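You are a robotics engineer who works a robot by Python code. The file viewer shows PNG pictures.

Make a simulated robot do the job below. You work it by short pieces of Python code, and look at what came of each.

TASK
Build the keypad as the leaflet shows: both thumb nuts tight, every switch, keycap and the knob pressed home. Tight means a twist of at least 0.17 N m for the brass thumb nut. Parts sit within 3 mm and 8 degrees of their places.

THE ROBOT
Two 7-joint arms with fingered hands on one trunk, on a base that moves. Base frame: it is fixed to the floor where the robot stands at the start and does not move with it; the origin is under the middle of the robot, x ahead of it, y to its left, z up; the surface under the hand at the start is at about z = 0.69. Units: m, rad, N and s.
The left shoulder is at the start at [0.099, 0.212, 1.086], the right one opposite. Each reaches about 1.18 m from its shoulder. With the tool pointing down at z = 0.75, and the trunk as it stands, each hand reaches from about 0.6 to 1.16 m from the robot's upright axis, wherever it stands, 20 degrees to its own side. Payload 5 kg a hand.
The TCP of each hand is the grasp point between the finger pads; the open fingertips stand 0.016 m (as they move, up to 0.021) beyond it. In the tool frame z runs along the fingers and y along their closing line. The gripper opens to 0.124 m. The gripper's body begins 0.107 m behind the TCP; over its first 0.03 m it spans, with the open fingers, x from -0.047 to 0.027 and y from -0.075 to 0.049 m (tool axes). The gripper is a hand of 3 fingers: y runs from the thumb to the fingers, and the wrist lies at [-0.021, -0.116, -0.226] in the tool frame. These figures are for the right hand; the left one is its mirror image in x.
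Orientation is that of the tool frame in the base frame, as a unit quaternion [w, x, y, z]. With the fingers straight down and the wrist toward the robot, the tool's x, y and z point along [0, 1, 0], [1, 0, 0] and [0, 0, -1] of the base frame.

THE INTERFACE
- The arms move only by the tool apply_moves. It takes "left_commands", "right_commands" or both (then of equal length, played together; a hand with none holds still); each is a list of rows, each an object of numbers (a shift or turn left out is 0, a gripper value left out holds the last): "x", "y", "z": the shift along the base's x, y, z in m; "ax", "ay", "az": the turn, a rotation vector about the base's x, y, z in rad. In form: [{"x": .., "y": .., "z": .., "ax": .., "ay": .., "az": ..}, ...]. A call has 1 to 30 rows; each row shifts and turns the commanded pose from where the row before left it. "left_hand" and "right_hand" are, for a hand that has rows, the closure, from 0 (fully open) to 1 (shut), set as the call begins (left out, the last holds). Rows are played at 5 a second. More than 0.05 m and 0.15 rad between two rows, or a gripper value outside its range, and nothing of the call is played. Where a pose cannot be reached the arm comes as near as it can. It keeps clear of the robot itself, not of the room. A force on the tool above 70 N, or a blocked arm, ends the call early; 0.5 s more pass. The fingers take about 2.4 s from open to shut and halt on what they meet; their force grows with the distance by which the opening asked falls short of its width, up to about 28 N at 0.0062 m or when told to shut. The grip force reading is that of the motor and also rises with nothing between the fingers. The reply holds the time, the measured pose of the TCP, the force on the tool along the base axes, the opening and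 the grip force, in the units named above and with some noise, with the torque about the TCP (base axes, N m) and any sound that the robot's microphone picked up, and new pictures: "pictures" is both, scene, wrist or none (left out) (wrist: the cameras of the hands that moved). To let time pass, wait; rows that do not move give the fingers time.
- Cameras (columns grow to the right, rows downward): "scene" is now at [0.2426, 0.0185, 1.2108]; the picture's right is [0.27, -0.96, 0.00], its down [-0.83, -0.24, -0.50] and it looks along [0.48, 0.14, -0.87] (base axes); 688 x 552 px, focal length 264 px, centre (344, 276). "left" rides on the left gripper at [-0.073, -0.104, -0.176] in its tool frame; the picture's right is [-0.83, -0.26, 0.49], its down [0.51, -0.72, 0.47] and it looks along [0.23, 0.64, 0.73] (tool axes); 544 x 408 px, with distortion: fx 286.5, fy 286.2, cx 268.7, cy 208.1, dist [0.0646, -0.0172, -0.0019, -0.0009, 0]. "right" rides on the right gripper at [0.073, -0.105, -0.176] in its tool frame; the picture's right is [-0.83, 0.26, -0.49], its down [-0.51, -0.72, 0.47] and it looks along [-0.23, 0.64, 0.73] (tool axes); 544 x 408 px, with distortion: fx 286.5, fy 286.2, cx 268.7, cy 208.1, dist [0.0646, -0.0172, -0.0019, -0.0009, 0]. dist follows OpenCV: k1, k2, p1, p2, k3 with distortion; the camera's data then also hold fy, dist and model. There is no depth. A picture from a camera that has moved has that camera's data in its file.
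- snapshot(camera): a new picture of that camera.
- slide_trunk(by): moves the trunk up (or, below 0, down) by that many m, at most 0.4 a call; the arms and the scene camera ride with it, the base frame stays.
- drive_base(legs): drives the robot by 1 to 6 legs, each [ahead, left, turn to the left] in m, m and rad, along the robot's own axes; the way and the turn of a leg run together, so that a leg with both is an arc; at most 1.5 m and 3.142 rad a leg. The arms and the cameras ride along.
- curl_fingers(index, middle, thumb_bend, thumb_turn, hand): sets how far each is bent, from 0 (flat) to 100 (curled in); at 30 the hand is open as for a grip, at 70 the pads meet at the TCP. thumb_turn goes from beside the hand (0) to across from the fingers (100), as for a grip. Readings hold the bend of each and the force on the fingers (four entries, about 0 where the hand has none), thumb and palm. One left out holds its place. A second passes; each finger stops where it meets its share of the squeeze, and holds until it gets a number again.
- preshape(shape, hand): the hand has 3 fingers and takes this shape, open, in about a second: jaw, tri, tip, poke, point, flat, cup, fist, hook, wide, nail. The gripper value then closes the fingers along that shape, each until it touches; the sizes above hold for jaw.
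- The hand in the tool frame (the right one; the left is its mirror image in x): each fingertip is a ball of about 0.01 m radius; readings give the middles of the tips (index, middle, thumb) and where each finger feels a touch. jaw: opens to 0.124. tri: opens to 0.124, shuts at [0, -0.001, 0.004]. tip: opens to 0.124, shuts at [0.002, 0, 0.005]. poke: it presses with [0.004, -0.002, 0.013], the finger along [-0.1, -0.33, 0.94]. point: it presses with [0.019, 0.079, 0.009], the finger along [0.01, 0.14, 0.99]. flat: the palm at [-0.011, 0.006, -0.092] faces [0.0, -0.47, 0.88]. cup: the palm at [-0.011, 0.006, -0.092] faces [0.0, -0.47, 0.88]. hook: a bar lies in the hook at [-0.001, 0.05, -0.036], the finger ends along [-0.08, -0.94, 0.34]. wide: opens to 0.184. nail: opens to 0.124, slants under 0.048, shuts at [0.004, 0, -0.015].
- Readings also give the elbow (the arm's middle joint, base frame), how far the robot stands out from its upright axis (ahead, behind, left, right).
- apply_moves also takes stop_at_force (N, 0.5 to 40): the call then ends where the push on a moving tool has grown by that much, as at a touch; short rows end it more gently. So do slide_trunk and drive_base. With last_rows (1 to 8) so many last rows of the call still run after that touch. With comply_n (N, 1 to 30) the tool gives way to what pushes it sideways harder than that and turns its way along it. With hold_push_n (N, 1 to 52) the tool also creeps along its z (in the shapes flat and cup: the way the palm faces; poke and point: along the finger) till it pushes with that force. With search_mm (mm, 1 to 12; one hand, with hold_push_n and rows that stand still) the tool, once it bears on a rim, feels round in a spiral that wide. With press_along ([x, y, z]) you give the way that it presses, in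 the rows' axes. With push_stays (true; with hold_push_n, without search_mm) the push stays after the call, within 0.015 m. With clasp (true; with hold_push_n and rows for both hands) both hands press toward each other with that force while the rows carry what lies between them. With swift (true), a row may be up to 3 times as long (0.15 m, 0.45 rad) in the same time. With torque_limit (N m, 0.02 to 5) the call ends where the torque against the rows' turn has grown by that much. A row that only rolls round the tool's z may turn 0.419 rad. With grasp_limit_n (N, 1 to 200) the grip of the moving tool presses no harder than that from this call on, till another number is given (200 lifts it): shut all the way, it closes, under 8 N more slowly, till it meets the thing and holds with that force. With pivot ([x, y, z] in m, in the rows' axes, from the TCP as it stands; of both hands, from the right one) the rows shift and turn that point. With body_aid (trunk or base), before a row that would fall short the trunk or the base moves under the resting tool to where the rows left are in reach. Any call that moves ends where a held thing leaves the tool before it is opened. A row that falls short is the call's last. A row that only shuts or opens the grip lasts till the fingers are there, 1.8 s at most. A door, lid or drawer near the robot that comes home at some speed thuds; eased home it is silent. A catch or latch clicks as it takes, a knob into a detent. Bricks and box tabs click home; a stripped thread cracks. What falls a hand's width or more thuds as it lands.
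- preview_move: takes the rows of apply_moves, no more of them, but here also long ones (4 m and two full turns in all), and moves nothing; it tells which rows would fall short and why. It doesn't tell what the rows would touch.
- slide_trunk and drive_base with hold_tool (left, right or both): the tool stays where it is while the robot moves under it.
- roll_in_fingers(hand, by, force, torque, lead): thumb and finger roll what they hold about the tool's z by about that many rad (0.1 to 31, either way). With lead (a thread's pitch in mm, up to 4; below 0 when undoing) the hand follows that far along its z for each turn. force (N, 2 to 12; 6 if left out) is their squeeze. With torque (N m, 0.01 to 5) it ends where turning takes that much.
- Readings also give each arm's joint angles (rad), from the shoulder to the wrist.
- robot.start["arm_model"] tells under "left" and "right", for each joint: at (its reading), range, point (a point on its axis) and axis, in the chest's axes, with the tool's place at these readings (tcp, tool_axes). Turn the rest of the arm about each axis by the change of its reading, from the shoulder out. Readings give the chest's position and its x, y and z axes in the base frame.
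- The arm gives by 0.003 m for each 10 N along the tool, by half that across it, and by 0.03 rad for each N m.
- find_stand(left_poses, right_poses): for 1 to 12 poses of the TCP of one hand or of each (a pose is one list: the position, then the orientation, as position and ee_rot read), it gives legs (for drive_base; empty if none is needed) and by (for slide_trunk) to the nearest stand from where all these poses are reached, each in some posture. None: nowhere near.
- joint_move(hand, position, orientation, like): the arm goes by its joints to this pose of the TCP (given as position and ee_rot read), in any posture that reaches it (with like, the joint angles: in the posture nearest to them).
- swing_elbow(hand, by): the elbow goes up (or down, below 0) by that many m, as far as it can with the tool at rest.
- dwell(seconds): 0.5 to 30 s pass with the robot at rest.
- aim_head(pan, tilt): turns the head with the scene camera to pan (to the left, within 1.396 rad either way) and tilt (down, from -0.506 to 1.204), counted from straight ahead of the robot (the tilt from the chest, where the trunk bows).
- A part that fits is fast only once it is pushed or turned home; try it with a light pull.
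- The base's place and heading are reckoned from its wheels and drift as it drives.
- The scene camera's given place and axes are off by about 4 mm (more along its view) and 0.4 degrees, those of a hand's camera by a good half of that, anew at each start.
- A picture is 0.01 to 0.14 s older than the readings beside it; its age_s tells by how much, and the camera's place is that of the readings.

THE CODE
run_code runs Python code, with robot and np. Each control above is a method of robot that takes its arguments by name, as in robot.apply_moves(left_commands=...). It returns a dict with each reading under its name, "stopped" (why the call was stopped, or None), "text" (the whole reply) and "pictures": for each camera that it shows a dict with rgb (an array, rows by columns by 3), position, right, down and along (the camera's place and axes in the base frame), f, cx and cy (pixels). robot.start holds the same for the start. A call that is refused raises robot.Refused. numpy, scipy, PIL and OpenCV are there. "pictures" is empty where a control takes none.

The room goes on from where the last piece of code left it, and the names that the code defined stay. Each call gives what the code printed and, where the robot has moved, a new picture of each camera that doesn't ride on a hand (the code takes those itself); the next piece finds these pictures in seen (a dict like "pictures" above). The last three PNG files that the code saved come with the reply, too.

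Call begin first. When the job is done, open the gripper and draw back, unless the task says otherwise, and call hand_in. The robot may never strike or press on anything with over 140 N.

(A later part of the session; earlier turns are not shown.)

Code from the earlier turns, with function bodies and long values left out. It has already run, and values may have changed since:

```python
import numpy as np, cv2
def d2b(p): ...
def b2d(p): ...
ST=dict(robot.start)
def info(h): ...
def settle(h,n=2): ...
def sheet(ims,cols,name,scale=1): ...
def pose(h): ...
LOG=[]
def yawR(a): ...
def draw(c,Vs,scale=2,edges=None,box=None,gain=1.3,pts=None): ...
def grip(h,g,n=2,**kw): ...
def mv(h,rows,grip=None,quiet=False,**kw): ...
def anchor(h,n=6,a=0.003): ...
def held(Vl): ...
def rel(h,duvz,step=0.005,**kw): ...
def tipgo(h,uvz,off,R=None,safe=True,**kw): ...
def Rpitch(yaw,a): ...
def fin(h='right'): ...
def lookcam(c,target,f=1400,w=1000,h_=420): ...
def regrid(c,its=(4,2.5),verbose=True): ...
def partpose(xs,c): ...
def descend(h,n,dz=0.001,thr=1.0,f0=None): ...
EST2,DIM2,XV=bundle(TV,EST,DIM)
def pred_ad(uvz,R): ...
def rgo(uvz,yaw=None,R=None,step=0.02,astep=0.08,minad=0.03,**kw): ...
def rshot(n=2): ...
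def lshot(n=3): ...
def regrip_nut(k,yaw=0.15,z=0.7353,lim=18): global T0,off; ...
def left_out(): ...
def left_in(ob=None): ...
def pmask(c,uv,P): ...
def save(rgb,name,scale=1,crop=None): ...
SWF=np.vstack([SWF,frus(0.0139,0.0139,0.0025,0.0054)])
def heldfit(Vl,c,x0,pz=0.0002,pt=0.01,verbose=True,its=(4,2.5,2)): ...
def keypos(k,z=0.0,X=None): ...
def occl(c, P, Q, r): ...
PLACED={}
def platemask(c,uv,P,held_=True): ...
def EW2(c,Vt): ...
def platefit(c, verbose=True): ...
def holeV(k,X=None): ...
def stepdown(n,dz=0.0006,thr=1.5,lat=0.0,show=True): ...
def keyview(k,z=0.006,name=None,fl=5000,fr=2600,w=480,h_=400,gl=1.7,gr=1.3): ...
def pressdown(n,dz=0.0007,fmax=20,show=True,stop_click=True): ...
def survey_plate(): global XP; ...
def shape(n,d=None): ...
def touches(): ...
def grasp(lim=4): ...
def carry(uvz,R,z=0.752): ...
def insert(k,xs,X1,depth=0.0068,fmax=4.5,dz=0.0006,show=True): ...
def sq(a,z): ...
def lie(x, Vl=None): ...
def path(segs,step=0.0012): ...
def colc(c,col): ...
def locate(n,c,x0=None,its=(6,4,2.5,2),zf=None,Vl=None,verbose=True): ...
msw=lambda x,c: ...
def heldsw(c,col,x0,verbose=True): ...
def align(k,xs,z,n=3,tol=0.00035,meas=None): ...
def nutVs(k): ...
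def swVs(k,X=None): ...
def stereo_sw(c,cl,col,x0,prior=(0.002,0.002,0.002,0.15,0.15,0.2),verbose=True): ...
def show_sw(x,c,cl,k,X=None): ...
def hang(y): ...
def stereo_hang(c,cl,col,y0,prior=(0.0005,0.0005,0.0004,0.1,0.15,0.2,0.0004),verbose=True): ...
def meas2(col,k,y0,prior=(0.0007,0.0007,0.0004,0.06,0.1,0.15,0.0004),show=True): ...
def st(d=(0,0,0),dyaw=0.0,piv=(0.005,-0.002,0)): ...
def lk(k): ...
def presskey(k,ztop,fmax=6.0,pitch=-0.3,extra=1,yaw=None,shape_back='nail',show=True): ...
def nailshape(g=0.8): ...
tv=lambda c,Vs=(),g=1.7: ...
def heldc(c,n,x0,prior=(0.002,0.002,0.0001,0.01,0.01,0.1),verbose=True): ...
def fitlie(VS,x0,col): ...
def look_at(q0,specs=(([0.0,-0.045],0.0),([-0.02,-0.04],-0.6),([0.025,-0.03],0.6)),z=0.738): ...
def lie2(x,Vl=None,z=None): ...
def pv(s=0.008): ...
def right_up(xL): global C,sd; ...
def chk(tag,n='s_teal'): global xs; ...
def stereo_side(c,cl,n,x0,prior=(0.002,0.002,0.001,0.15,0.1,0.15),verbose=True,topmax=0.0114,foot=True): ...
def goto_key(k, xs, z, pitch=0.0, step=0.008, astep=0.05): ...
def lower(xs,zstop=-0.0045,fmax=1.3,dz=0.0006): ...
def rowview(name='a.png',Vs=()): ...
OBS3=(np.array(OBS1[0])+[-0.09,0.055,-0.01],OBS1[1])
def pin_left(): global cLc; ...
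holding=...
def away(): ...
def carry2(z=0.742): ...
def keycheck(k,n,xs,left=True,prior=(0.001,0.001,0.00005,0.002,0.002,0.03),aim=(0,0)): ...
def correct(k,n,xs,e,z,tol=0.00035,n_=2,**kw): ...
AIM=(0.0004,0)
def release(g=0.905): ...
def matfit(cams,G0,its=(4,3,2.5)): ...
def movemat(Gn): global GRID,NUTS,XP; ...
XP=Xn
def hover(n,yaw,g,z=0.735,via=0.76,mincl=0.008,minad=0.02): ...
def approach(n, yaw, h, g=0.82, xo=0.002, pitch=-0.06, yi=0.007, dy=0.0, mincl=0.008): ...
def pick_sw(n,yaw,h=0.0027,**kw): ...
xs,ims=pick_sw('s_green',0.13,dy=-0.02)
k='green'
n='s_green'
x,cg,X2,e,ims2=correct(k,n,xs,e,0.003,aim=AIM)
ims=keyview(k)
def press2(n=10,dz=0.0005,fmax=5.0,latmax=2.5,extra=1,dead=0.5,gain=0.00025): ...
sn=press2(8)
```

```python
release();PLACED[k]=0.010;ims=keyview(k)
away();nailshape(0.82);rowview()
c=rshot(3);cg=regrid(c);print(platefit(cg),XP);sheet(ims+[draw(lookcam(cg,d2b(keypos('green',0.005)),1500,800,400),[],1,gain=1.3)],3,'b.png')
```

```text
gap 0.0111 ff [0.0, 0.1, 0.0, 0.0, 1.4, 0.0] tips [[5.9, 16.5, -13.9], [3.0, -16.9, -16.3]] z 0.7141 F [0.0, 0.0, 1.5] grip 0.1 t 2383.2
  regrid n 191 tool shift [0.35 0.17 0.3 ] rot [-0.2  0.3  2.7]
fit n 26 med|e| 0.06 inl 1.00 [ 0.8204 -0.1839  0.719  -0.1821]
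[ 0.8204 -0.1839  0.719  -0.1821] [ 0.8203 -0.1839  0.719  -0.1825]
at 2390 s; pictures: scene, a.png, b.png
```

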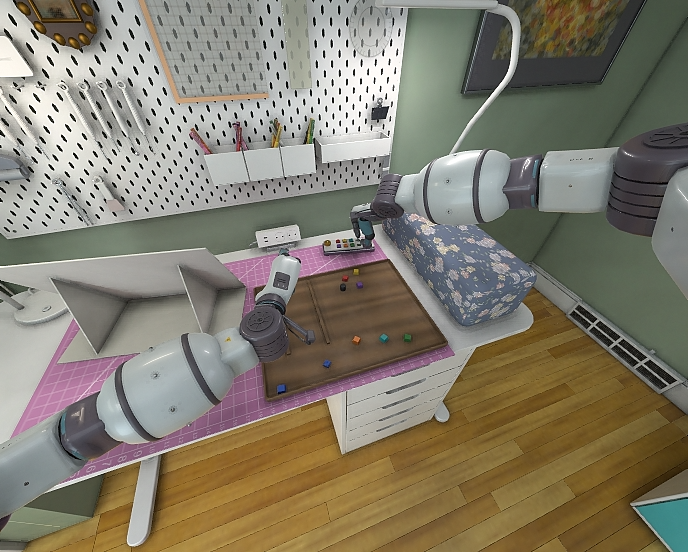

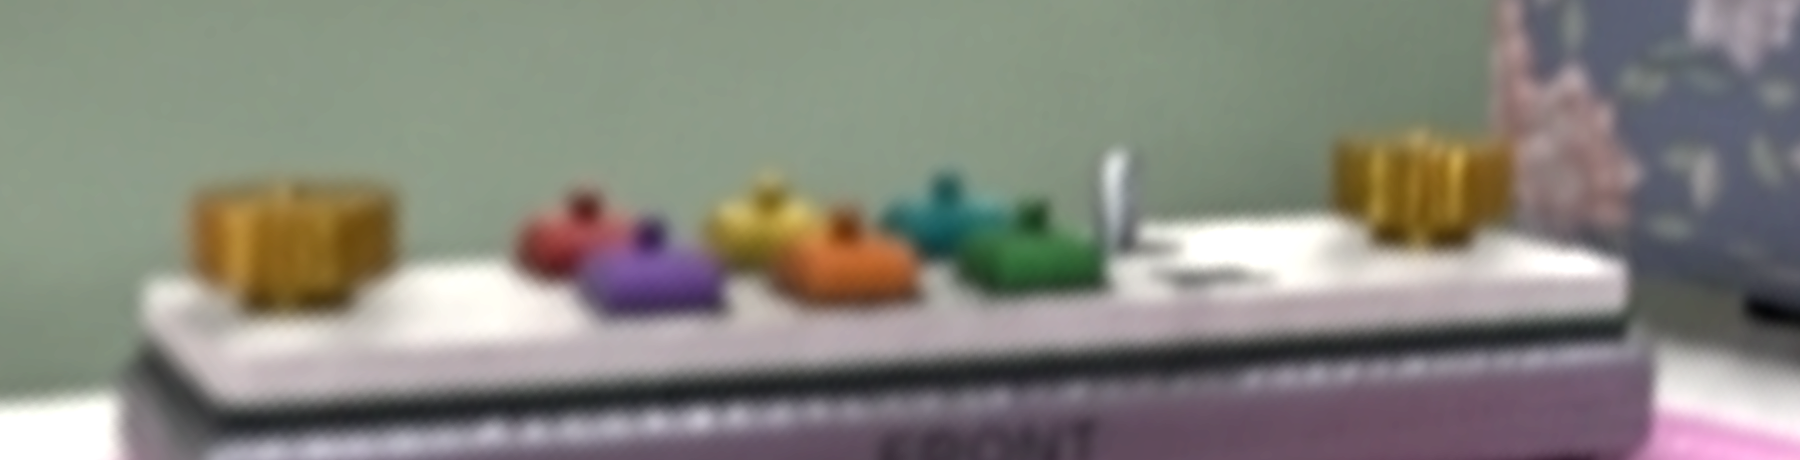

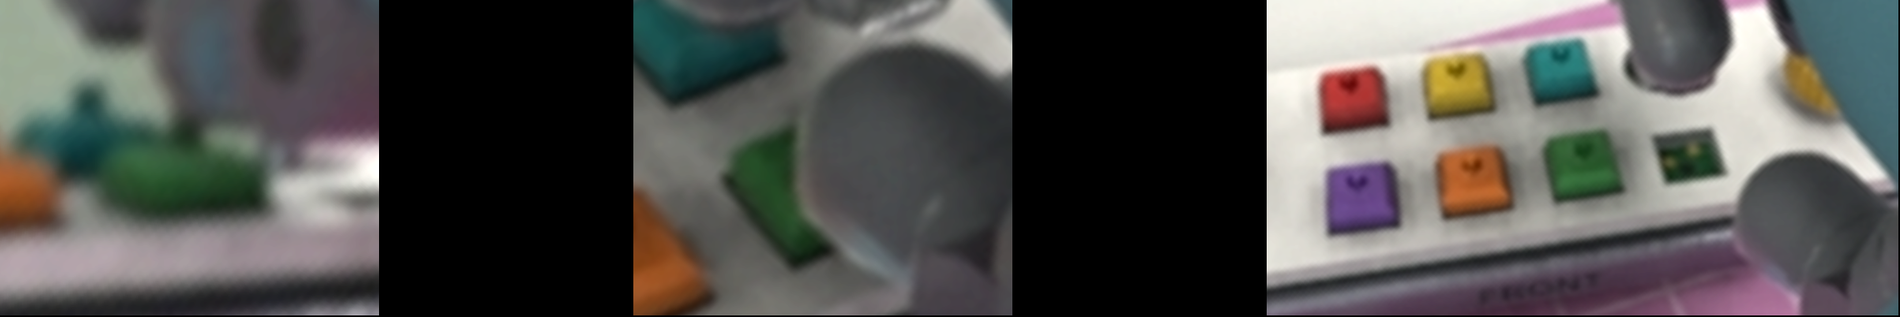

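```python
left_out();info('left')
x=EST2['s_blue'];print(x,pred_ad([x[0],x[1],0.695],Rpitch(-0.79,-0.06)))
rgo([0.65,-0.15,0.75],R=Rpitch(-0.3,-0.06),mincl=0.008)
hover('s_blue',-0.79,0.88,z=0.722,via=0.748)
c=rshot(3);x,im=locate('s_blue',c);print(x);EST2['s_blue']=x
sheet([im],1,'a.png');save(c['rgb'],'b.png',2)
```

```text
2 [0.62 0.02 0.88] (np.float64(0.097), 'stand', 'hand') (0.087, 'upper') 0.085 [0.3021 0.517  0.8731]
2 [0.52 0.08 1.  ] (np.float64(0.089), 'stand', 'tip') (0.153, 'upper') 0.203 [0.3365 0.5353 0.9406]
3 [0.47 0.33 1.07] (np.float64(0.121), 'stand', 'fing') (0.294, 'upper') 0.453 [0.174  0.7299 1.0459]
left t 2397.5 desk [0.4699 0.3299 1.0704] base [0.3406 0.4622 1.0704] F [0.5, 0.3, -0.6] gap 0.0137 ff [0.0, 0.0, 0.0, 0.0, 0.0, 0.0] elbow [0.174  0.7299 1.0459] q [1.55, 1.152, -0.459, 2.375, 1.201, -1.571, 0.684] (np.float64(0.121), 'stand', 'fing')
[ 0.4051  0.0103 -0.7958] (0.236, (np.float64(0.116), 'bolster', 'upper'), np.float64(0.0001))
fit n 20 med|e| 0.09 inl 1.00 [ 0.4057  0.012  -0.7922]
[ 0.4057  0.012  -0.7922]
at 2409 s; pictures: scene, a.png, b.png
```

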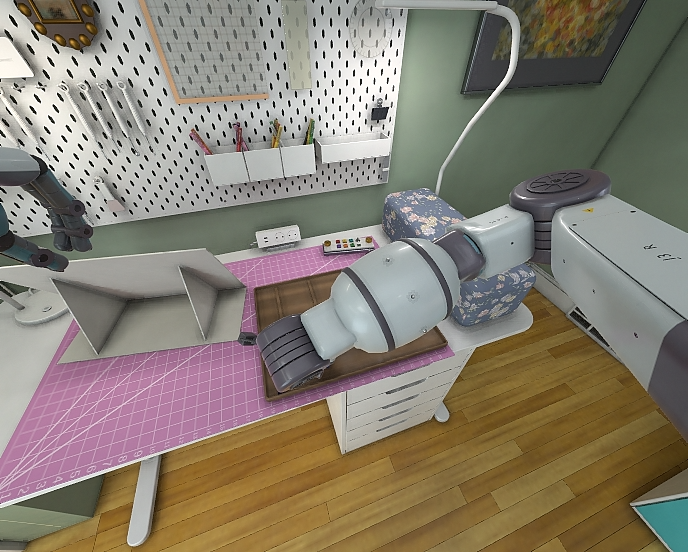

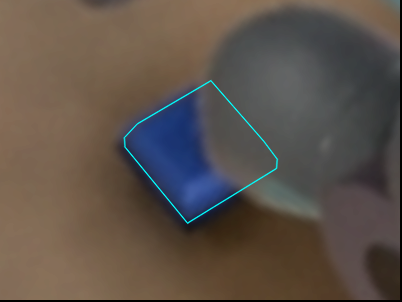

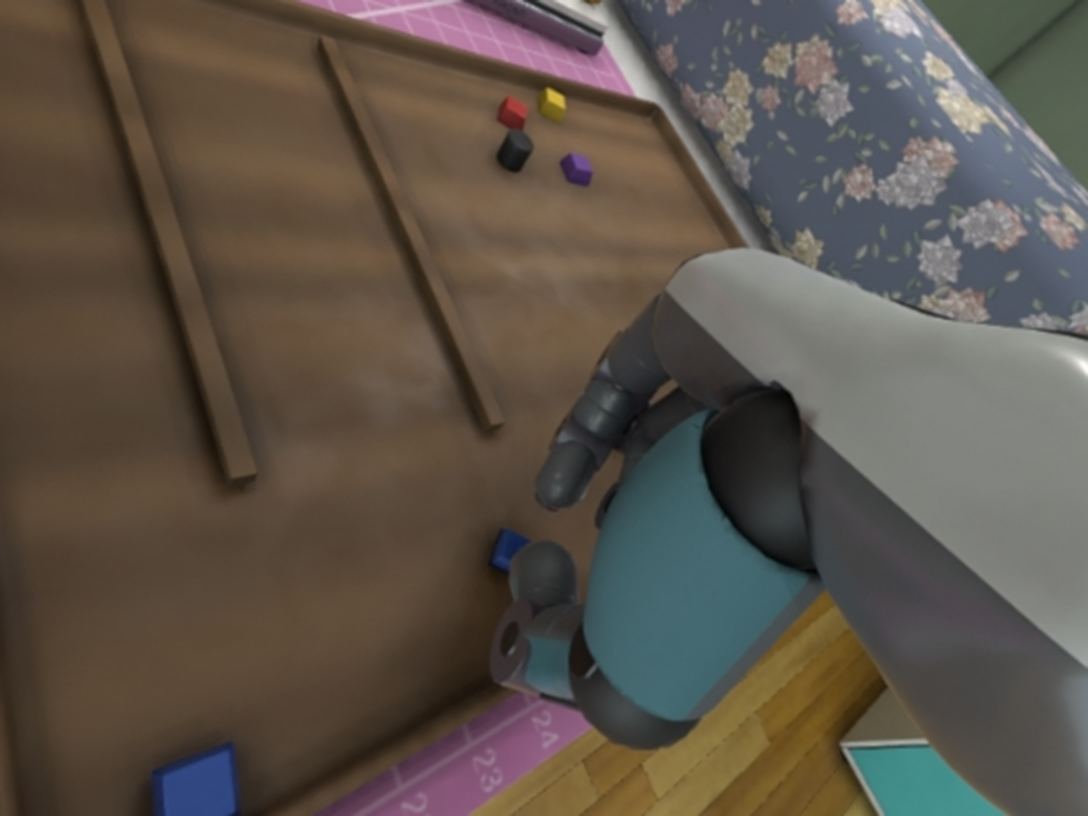

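```python
def stem_pinch(n):
    x=np.array(EST2[n]);o_=np.array([0.002,-0.0012,-0.0053]);ims=[]
    tipgo('right',[x[0],x[1],0.698+0.018],o_,R=Rpitch(x[2],-0.06),step=0.004,mincl=0.008);settle('right',3)
    c=rshot(3);x2,im=locate(n,c,x);ims.append(im);x[:2]=x2[:2]
    tipgo('right',[x[0],x[1],0.698+0.016],o_,R=Rpitch(x[2],-0.06),step=0.002,astep=0.03,mincl=0.008)
    descend('right',4,0.0009,0.35);settle('right',2)
    grip('right',1.0,6,grasp_limit_n=4);fin();print(touches());EST2[n]=x
    c=rshot(2);return ims+[tv(c)]
ims=stem_pinch('s_blue');t=touches()
if t[0] and t[2] and 0.003<t[0][1]-t[2][1]<0.0056:
    rel('right',[0,0,0.002],0.001);holding(1.0);rel('right',[0.025,-0.008,0],0.008);holding(1.0)
    rel('right',[0,0,-0.0018],0.001);settle('right',2);print(touches())
    grip('right',0.86,4);rel('right',[0,0,0.012],0.004);EST2['s_blue']=EST2['s_blue']+[0.024,-0.007,-0.05]
    grip('right',0.82,2);settle('right',2)
    c=rshot(3);x,im=locate('s_blue',c);ims.append(im);EST2['s_blue']=x
sheet(ims,3,'a.png')
```

```text
fit n 17 med|e| 0.04 inl 1.00 [ 0.405   0.0123 -0.7951]
[([0.1, 0.1, 0.0], -0.2), ([0.0, 0.0, 0.0], 0.3), ([0.0, 0.0, 0.0], -0.2), ([0.0, 0.0, 0.1], -0.6)]
  gap 0.0001 ff [4.5, 0.0, 0.1, 0.0, 4.3, 0.0] tips [[6.5, 6.7, -14.1], [2.8, -10.3, -15.6]] z 0.7069 F [0.3, -0.2, 0.6] grip 3.9 t 2416.0
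[[0.0027, 0.0005, -0.0077], None, [0.0013, -0.003, -0.0064]]
Traceback (most recent call last):
  File "code246", line 12, in <module>
    rel('right',[0,0,0.002],0.001);holding(1.0);rel('right',[0.025,-0.008,0],0.008);holding(1.0)
                                   ~~~~~~~^^^^^
  File "code158", line 3, in holding
    if not(ff[0]>th and ff[4]>th): raise RuntimeError(f'lost grip {ff}')
                                   ^^^^^^^^^^^^^^^^^^^^^^^^^^^^^^^^^^^^^
RuntimeError: lost grip [0.1, 0.0, 0.0, 0.0, 0.0, 0.1]
at 2417 s; pictures: scene
```

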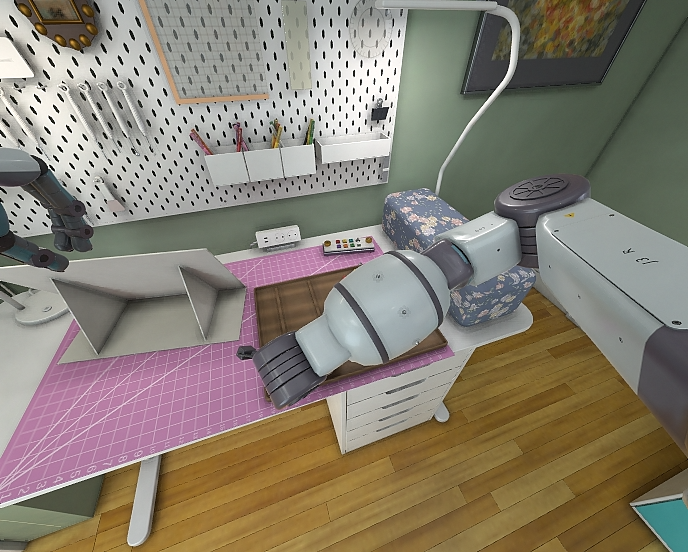

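```python
fin();c0=rshot(2)
rel('right',[0,0,0.008],0.004);grip('right',0.82,4);settle('right',2)
c=rshot(3);x,im=locate('s_blue',c);sheet([tv(c0),im,tv(c)],3,'a.png');save(c['rgb'],'b.png',2)
```

```text
gap 0.0001 ff [0.1, 0.0, 0.0, 0.0, 0.0, 0.1] tips [[7.5, 5.1, -14.0], [3.5, -9.5, -17.3]] z 0.7071 F [-0.4, 0.3, 0.1] grip 3.6 t 2416.7
fit n 20 med|e| 0.06 inl 1.00 [ 0.4036  0.0151 -0.7274]
at 2420 s; pictures: scene, a.png, b.png
```

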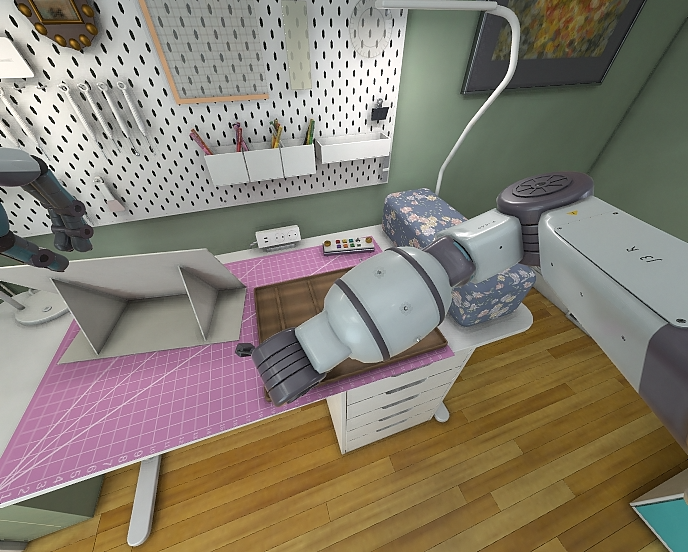

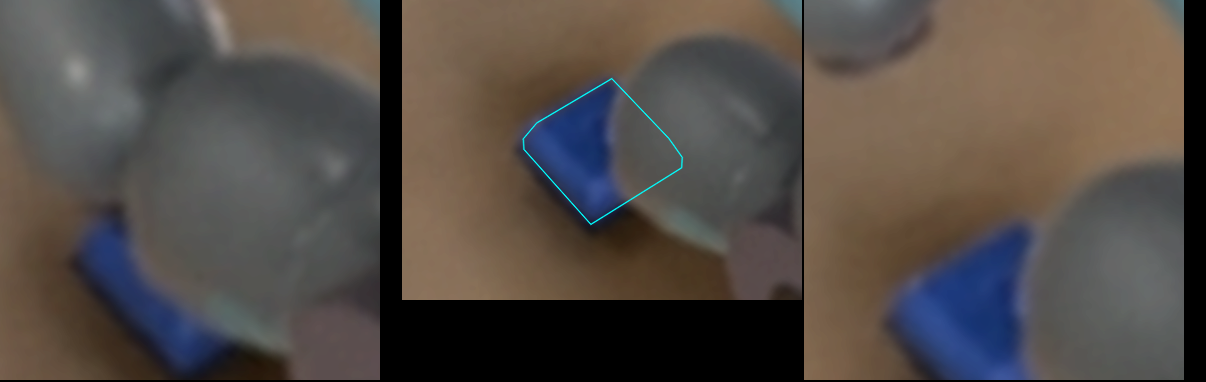

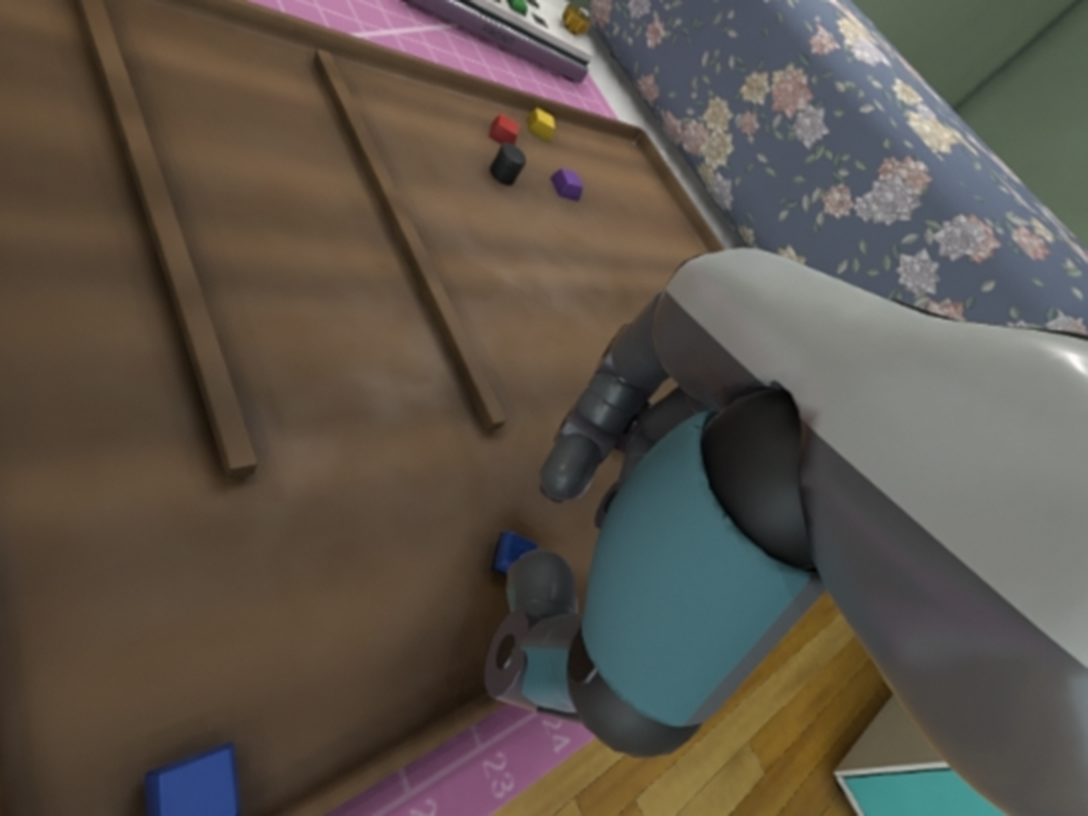

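```python
EST2['s_blue']=x;n='s_blue';o_=np.array([0.002,-0.0018,-0.0053])
grip('right',0.92,2)
tipgo('right',[x[0],x[1],0.698+0.0165],o_,R=Rpitch(x[2],-0.06),step=0.002,astep=0.03,mincl=0.008);settle('right',2);fin()
descend('right',10,0.0007,0.3);fin();print(touches(),pose('right')[0][2]);c=rshot(2);sheet([tv(c)],1,'a.png')
```

```text
gap 0.0101 ff [0.0, 0.0, 0.0, 0.1, 0.0, 0.0] tips [[6.1, 15.1, -15.1], [3.4, -15.8, -16.1]] z 0.7094 F [0.1, 0.4, -0.3] grip 0.0 t 2422.6
[([0.1, 0.1, 0.0], 0.7), ([0.0, 0.1, 0.0], -0.5), ([0.0, 0.1, 0.0], 0.4), ([0.0, 0.1, 0.1], -0.7), ([0.0, 0.1, 0.1], -0.2), ([0.0, 0.0, 0.0], 0.1), ([0.0, 0.0, 0.0], 0.0), ([0.0, 0.1, 0.0], 0.4), ([0.1, 0.0, 0.0], 0.3), ([0.0, 0.1, 0.1], -0.5)]
  gap 0.0101 ff [0.0, 0.1, 0.1, 0.0, 0.1, 0.0] tips [[6.1, 15.1, -15.1], [3.4, -15.8, -16.1]] z 0.7029 F [-0.3, 0.4, -0.5] grip 0.0 t 2428.2
[None, None, None] 0.7026239240197797
at 2428 s; pictures: scene, a.png
```

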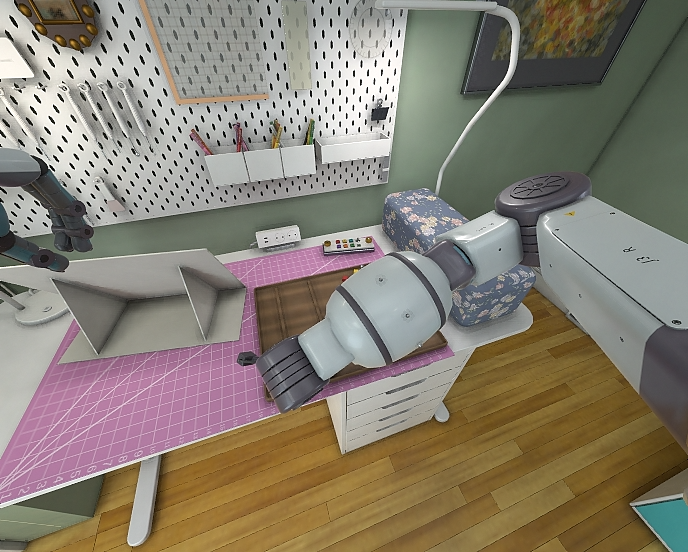

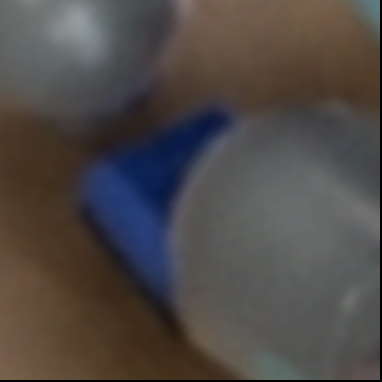

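```python
rel('right',[0,0,-0.002],0.001)
grip('right',1.0,6,grasp_limit_n=2.5);fin();print(touches())
d=yawR(x[2])@np.array([0.032,0,0])
rel('right',d,0.004);settle('right',2);fin();print(touches());c0=rshot(2)
grip('right',0.82,4);rel('right',[0,0,0.016],0.004);settle('right',2)
EST2[n]=x+np.r_[d[:2],0];c=rshot(3);x,im=locate(n,c);EST2[n]=x;sheet([tv(c0),im],2,'a.png')
```

```text
gap 0.0055 ff [2.0, 0.1, 0.0, 0.0, 1.6, 0.0] tips [[6.1, 11.8, -13.8], [3.1, -13.2, -16.8]] z 0.702 F [-0.6, -0.6, 1.6] grip 2.3 t 2430.7
[[0.0031, 0.0046, -0.0055], None, [-0.0029, -0.0058, -0.0055]]
  gap 0.0041 ff [0.9, 0.1, 0.0, 0.0, 2.4, 0.1] tips [[5.7, 11.4, -14.7], [3.4, -12.1, -15.9]] z 0.7007 F [-0.8, 0.8, 3.5] grip 2.8 t 2433.3
[[0.002, 0.0043, -0.0069], None, [-0.0015, -0.0062, -0.0066]]
fit n 23 med|e| 0.05 inl 1.00 [ 0.4271 -0.0048 -0.6259]
at 2437 s; pictures: scene, a.png
```

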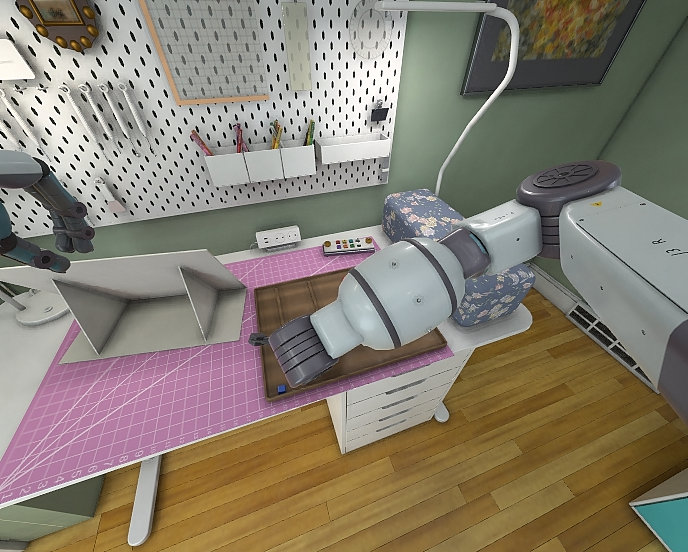

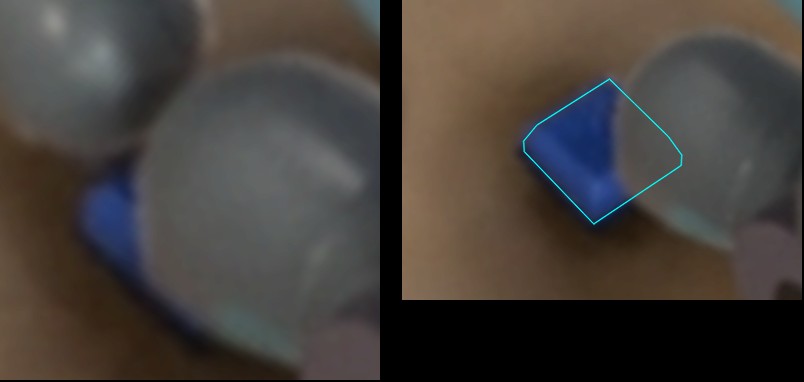

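```python
xs,ims=pick_sw('s_blue',-0.63);print(xs);sheet(ims,4,'a.png')
```

```text
[([0.0, 0.0, 0.0], 0.3), ([0.1, 0.0, 0.1], -1.1), ([0.0, 0.1, 0.0], 0.7), ([0.0, 0.1, 0.0], -0.1), ([0.0, 0.1, 0.0], -0.4), ([0.1, 0.0, 0.0], 0.8), ([0.0, 0.0, 0.0], 0.4), ([0.0, 0.0, 0.0], 0.1), ([0.0, 0.0, 0.0], 0.5)]
fit n 25 med|e| 0.12 inl 1.00 [ 0.4274 -0.0056 -0.6157]
foot in tool [  3.49  -1.2   -3.02  58.85   0.39 -15.39] ff [0.1, 0.0, 0.0, 0.0, 0.1, 0.0] F [0.12, 0.55, -0.03]
  gap 0.007 ff [4.0, 0.0, 0.0, 0.1, 4.0, 0.0] tips [[5.9, 12.2, -14.0], [3.0, -17.4, -15.8]] z 0.6943 F [-0.7, 0.4, 0.0] grip 3.8 t 2453.1
touch index [ 3.1  4.8 -9.4] thumb [  3.2  -9.  -12. ]
  gap 0.007 ff [3.8, 0.0, 0.1, 0.1, 3.7, 0.0] tips [[5.9, 12.2, -14.0], [3.0, -17.4, -15.8]] z 0.6989 F [0.1, -0.5, -0.3] grip 3.8 t 2456.9
fit n 14 med|e| 0.05 inl 1.00 [ 0.0041 -0.0043 -0.0027  0.057  -0.     -0.0471]
[ 0.0041 -0.0043 -0.0027  0.057  -0.     -0.0471]
at 2457 s; pictures: scene, a.png
```

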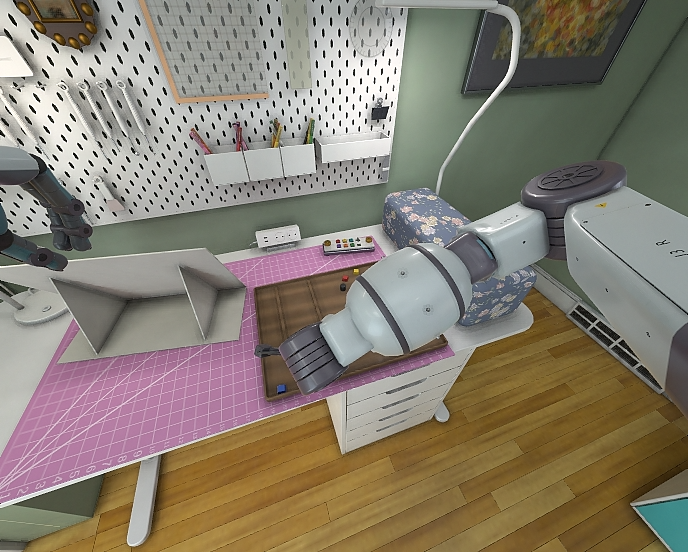

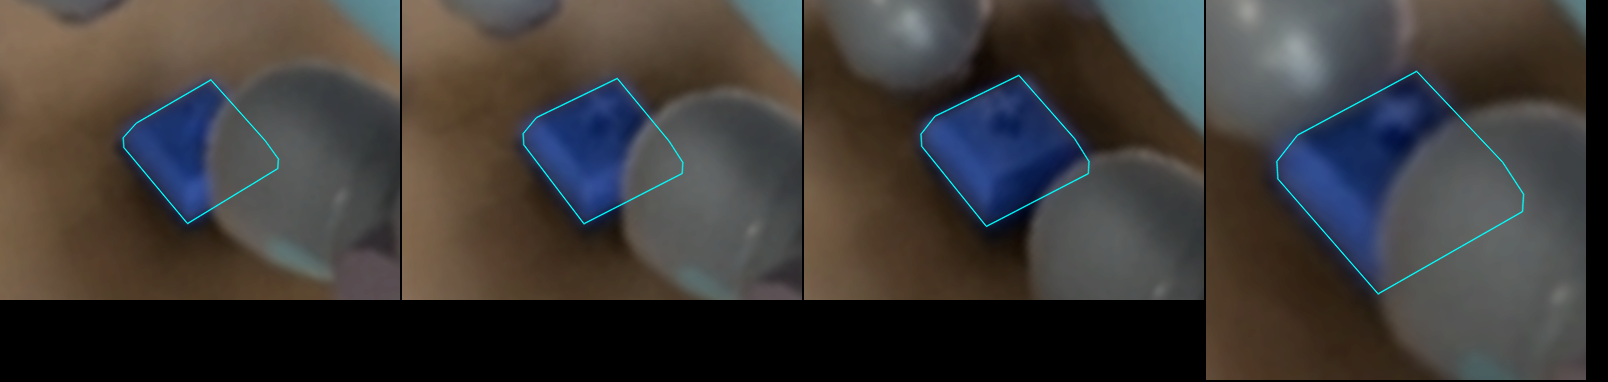

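```python
k='blue';n='s_blue'
def keycheck(k,n,xs,left=True,prior=(0.001,0.0003,0.00005,0.002,0.002,0.03),aim=(0,0)):
    c=rshot(3);cg=regrid(c,verbose=False);X2=platefit(cg,False);x=heldc(cg,n,xs,prior=prior,verbose=False)
    e=b2d(partpose(x,cg)[0])-keypos(k,0,X2)-yawR(X2[3])@np.array([*aim,0]);print('  foot-aim',((e@yawR(X2[3]))*1000).round(2),'in hand',(x*1000).round(1),touches())
    Vs=[held(shape(n))(x,cg),holeV(k,X2)]+([held(SWF)(x,cg)] if n[0]=='s' else []);P=d2b(keypos(k,0.006,X2));ims=[draw(lookcam(cg,P,2600,400,400),Vs[:2],1,gain=1.8)]
    if left and LEFT_IN: ims.append(draw(lookcam(lshot(3),P,5500,480,400),Vs[1:] if n[0]=='s' else Vs,1,gain=1.8))
    return x,cg,X2,e,ims
LEFT_IN=False
carry2();goto_key(k,xs,0.022,pitch=-0.1);goto_key(k,xs,0.0065,pitch=-0.2);settle('right',3)
x,cg,X2,e,ims=keycheck(k,n,xs,aim=AIM);fin()
x,cg,X2,e,ims2=correct(k,n,xs,e,0.0035,aim=AIM);fin();print(X2)
sheet(ims+ims2,4,'a.png')
```

```text
foot-aim [-0.14 -0.11  7.53] in hand [  4.   -5.2  -2.7  57.    0.  -48.1] [[0.0022, 0.0047, -0.0084], None, [0.003, -0.0087, -0.0117]]
  gap 0.0069 ff [4.2, 0.1, 0.0, 0.0, 3.6, 0.0] tips [[5.9, 12.2, -14.0], [3.0, -17.4, -15.8]] z 0.7248 F [0.1, 0.1, -0.4] grip 3.9 t 2470.5
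  foot-aim [-0.17 -0.07  2.57] in hand [  3.9  -5.3  -2.7  57.   -0.  -48.6] [[0.0019, 0.0046, -0.0079], None, [0.003, -0.0089, -0.0112]]
  gap 0.0069 ff [4.3, 0.0, 0.0, 0.0, 3.6, 0.1] tips [[5.9, 12.2, -14.0], [3.0, -17.4, -15.8]] z 0.7206 F [-0.2, 0.0, -0.1] grip 4.2 t 2472.2
[ 0.8203 -0.184   0.719  -0.183 ]
at 2472 s; pictures: scene, a.png
```

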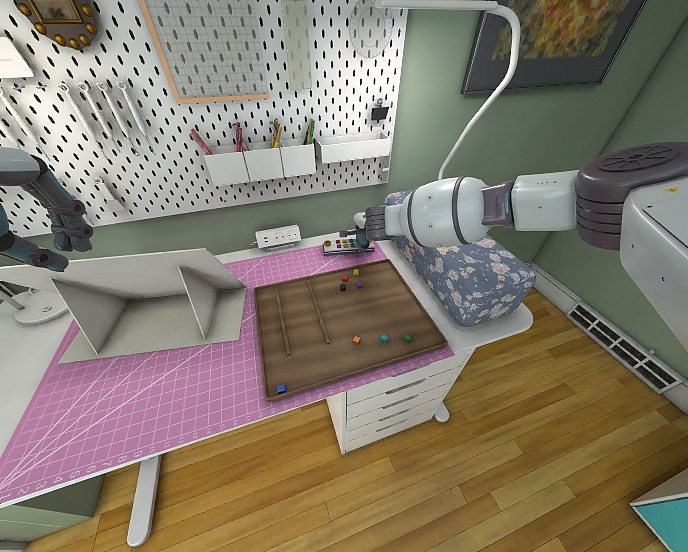

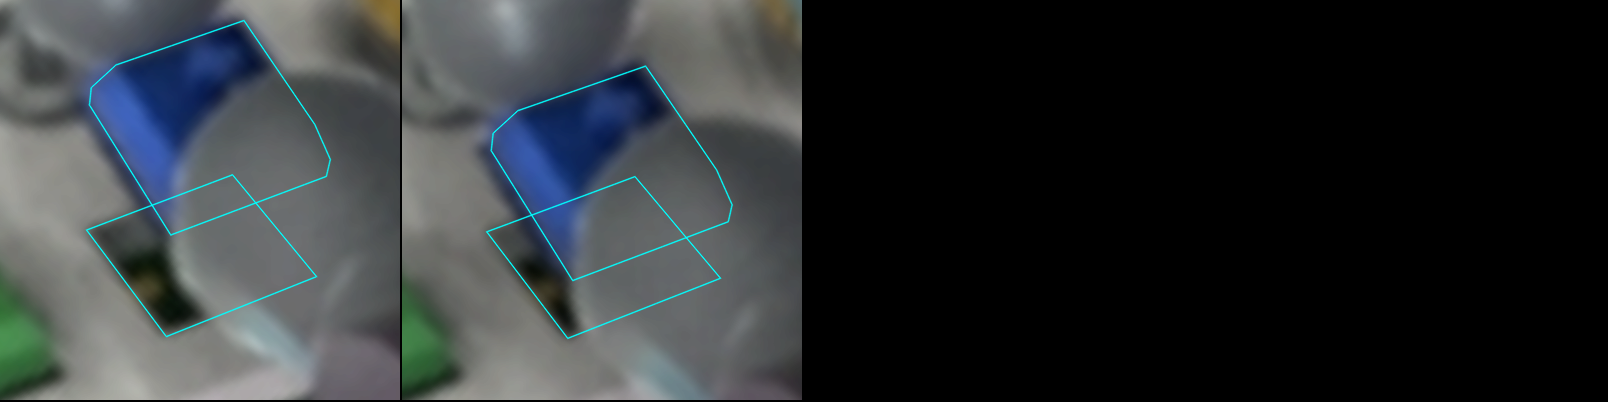

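```python
zf=lower(x,zstop=-0.0022,fmax=0.9);fin()
c=rshot(2);sheet([draw(lookcam(c,d2b(keypos(k,0.006)),2000,700,500),[],1,gain=1.6)],1,'a.png')
```

```text
foot z 2.2 [ 0.1 -0.4  0. ] [4.2 3.6]
  foot z 1.7 [ 0.1 -0.  -0.1] [4.2 3.5]
  foot z 1.1 [-0.2  0.1 -0. ] [4.2 3.5]
  foot z 0.5 [-0.2 -0.1 -0.2] [4.2 3.6]
  foot z -0.0 [-0.   0.  -0.1] [3.3 2.6]
  foot z -0.6 [0.  0.1 0. ] [5.5 2.5]
  foot z -1.3 [ 0.3 -0.   0.1] [1.4 1.5]
  foot z -1.9 [ 0.1 -0.   0.2] [1.5 1.7]
  foot z -2.5 [0.5 1.  2. ] [0.9 0. ]
[[0.005, 0.0259, -0.0092], None, None]
  gap 0.0032 ff [0.9, 0.1, 0.1, 0.0, 0.0, 0.0] tips [[6.2, 9.5, -14.8], [1.5, -13.3, -16.8]] z 0.7151 F [-0.2, 0.3, 2.4] grip 4.0 t 2480.8
at 2481 s; pictures: scene, a.png
```

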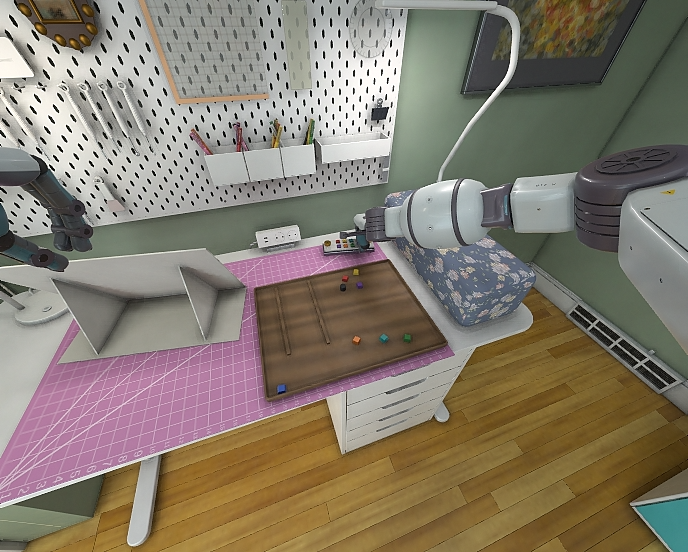

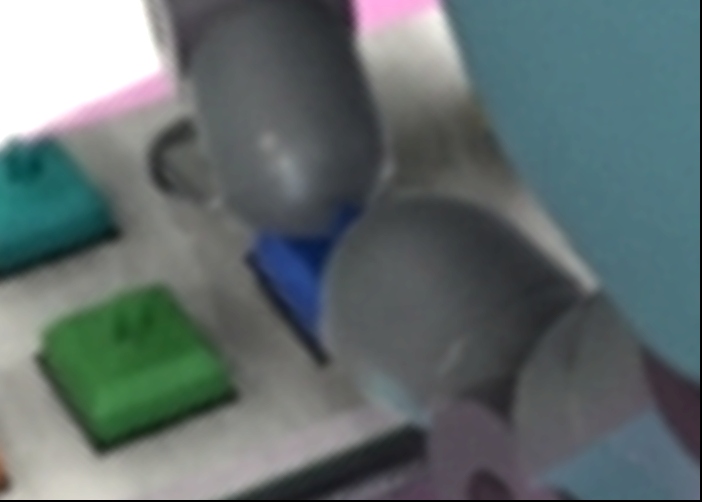

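```python
release();PLACED[k]=0.010;settle('right',2)
c=rshot(2);ims=[draw(lookcam(c,d2b(keypos(k,0.006)),2000,600,450),[],1,gain=1.6)]
rel('right',[0,0,0.004],0.004)
grip('right',1.0,4,grasp_limit_n=4);fin()
PN=np.array([0.002,-0.001,-0.0053])
R=Rpitch(XP[3],-0.1)
tipgo('right',keypos(k,0.0103+0.005),PN,R=R,step=0.004,astep=0.04,mincl=0.008);settle('right',3)
c=rshot(3);cg=regrid(c);sh=np.clip(b2d(cg['tool'][0]-c['tool'][0]),-0.002,0.002)
ims.append(draw(lookcam(cg,d2b(keypos(k,0.006)),2000,600,450),[swVs(k)],1,gain=1.6))
tipgo('right',keypos(k,0.0103+0.002)-sh,PN,R=R,step=0.003,mincl=0.008);settle('right',3)
sn=press2(14,dz=0.0006,fmax=4.5);print(sn,pose('right')[0][2]);sheet(ims,2,'a.png')
```

```text
gap 0.0122 ff [2.4, 0.0, 0.0, 0.0, 0.0, 0.1] tips [[5.1, 16.0, -13.3], [1.8, -16.7, -15.2]] z 0.7176 F [-2.4, -0.2, 1.7] grip 0.0 t 2482.5
  gap 0.0001 ff [0.0, 0.1, 0.1, 0.0, 0.0, 0.1] tips [[6.8, 7.1, -15.8], [3.1, -8.9, -17.1]] z 0.7343 F [0.3, -0.7, -0.9] grip 3.7 t 2486.5
  regrid n 134 tool shift [ 0.65 -0.02  0.54] rot [-0.6 -0.4 -0.4]
  z 0.7250 [-0.2 -0.4 -0.2] [0. 0. 0.] [[6.8, 7.1, -15.8], [3.1, -8.9, -17.1]]
  z 0.7244 [ 0.2 -0.1  1.7] [0. 0. 0.] [[6.8, 7.1, -15.8], [3.1, -8.9, -17.1]]
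  z 0.7239 [ 0.5 -0.2  1.7] [0.1 0.  0. ] [[6.8, 7.1, -15.8], [3.1, -8.9, -17.1]]
  z 0.7233 [ 1.2 -0.5  3.1] [0. 0. 0.] [[6.8, 7.1, -15.8], [3.1, -8.9, -17.1]]
  z 0.7227 [ 0.5 -0.3  3.6] [0. 0. 0.] [[6.8, 7.1, -15.8], [3.1, -8.9, -17.1]]
  z 0.7221 [0.6 0.6 5.4] [0. 0. 0.] [[6.8, 7.1, -15.8], [3.1, -8.9, -17.1]]
[None, None, None]
False 0.7221171185482789
at 2496 s; pictures: scene, a.png
```

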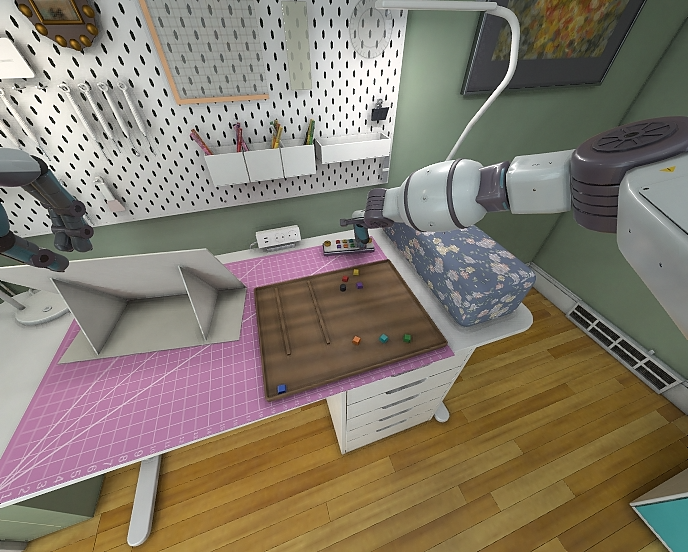

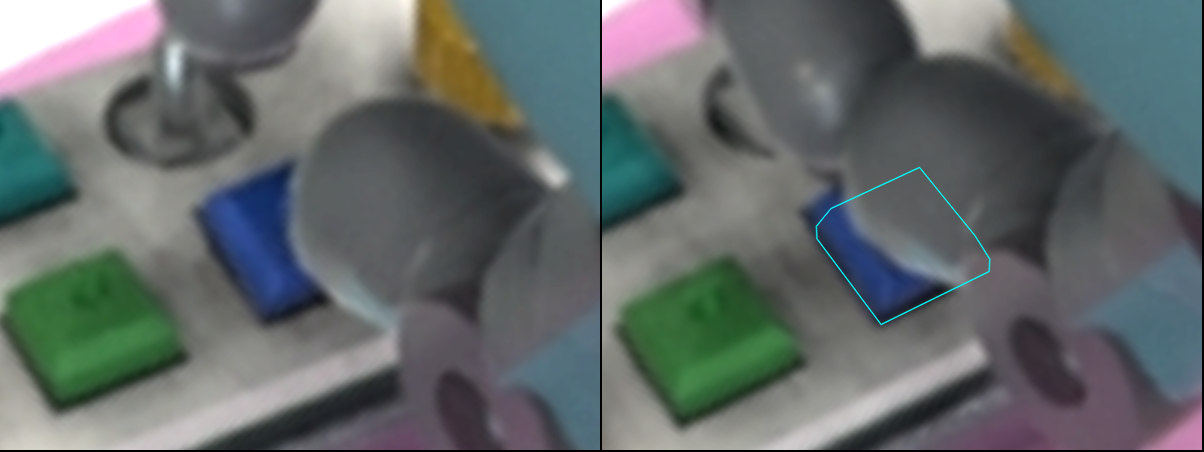

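```python
print(LOG[-1][3][-900:])
c=rshot(2);ims=[draw(lookcam(c,d2b(keypos(k,0.006)),1500,800,600),[],1,gain=1.6)]
rel('right',[0,0,0.006],0.002);away();nailshape(0.82)
c=rshot(3);cg=regrid(c);print(platefit(cg),XP)
left_in(OBS3);anchor('left',4);settle('left',3);pin_left();LEFT_IN=True
rowview('b.png');sheet(ims+[draw(lookcam(cg,d2b(keypos('green',0.005)),1900,800,600),[swVs('blue'),swVs('green')],1,gain=1.3)],2,'a.png')
```

```text
8293, 0.0477, 0.7249]
right_ee_rot: [0.033, 0.654, 0.755, 0.039]
right_wrist_force: [0.7, 1.3, 4.3]
right_mean force: [0.37, 0.75, 5.37]
right_ft_torque: [0.01, 0.03, 0.02]
right_finger_gap: 0.0001
right_grasp_force: 3.9
right_shape: nail
right_bend: [76.0, 99.0, 55.0, 100.0]
right_finger forces: [0.0, 0.0, 0.0, 0.0, 0.0, 0.0]
right_fingertips: [[0.0068, 0.0071, -0.0158], [-0.0129, -0.0032, -0.0674], [0.0031, -0.0089, -0.0171]]
right_joint angles: [2.204, 0.639, -2.103, 1.33, 0.908, -0.675, 1.309]
right_elbow: [0.4171, -0.2809, 1.1348]
right joints allow a turn about the tool's z of: [1.92, -0.349]
trunk travel left (down, up): [-0.326, 0.238]
robot x, y, heading: [-0.1766, 0.0536, 0.255]
stands out: [1.03, 0.29, 0.736, 0.567]
chest position: [-0.1045, 0.0736, 1.1463]
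chest axes: [[0.8053, 0.209, -0.5548], [-0.2514, 0.9679, -0.0002], [0.537, 0.1396, 0.832]]
head pan, tilt: [-0.248, 0.75]
  regrid n 191 tool shift [0.46 0.21 0.27] rot [-1.7 -1.8 -0.1]
fit n 25 med|e| 0.05 inl 1.00 [ 0.8203 -0.1839  0.719  -0.1821]
[ 0.8203 -0.1839  0.719  -0.1821] [ 0.8203 -0.1839  0.719  -0.1825]
3 [0.52 0.08 1.  ] (np.float64(0.089), 'stand', 'tip') (0.153, 'upper') 0.202 [0.3377 0.5299 0.9437]
2 [0.62 0.02 0.88] (np.float64(0.096), 'stand', 'hand') (0.089, 'upper') 0.085 [0.3033 0.5145 0.8742]
3 [0.6715 0.0608 0.7808] (np.float64(0.048), 'stand', 'hand') (0.03, 'thumb') 0.131 [0.2736 0.5367 0.8537]
left cal n 123 [ 0.8  4.8 -1.5 -2.   1.6  0. ] 0.09823427060685504
mfit [(0, 0, 12), (1, 0, 14), (2, 0, 114)] med 0.03 [ 0.29 -0.12 -0.5   0.48 -0.55  1.72]
at 2515 s; pictures: scene, b.png, a.png
```

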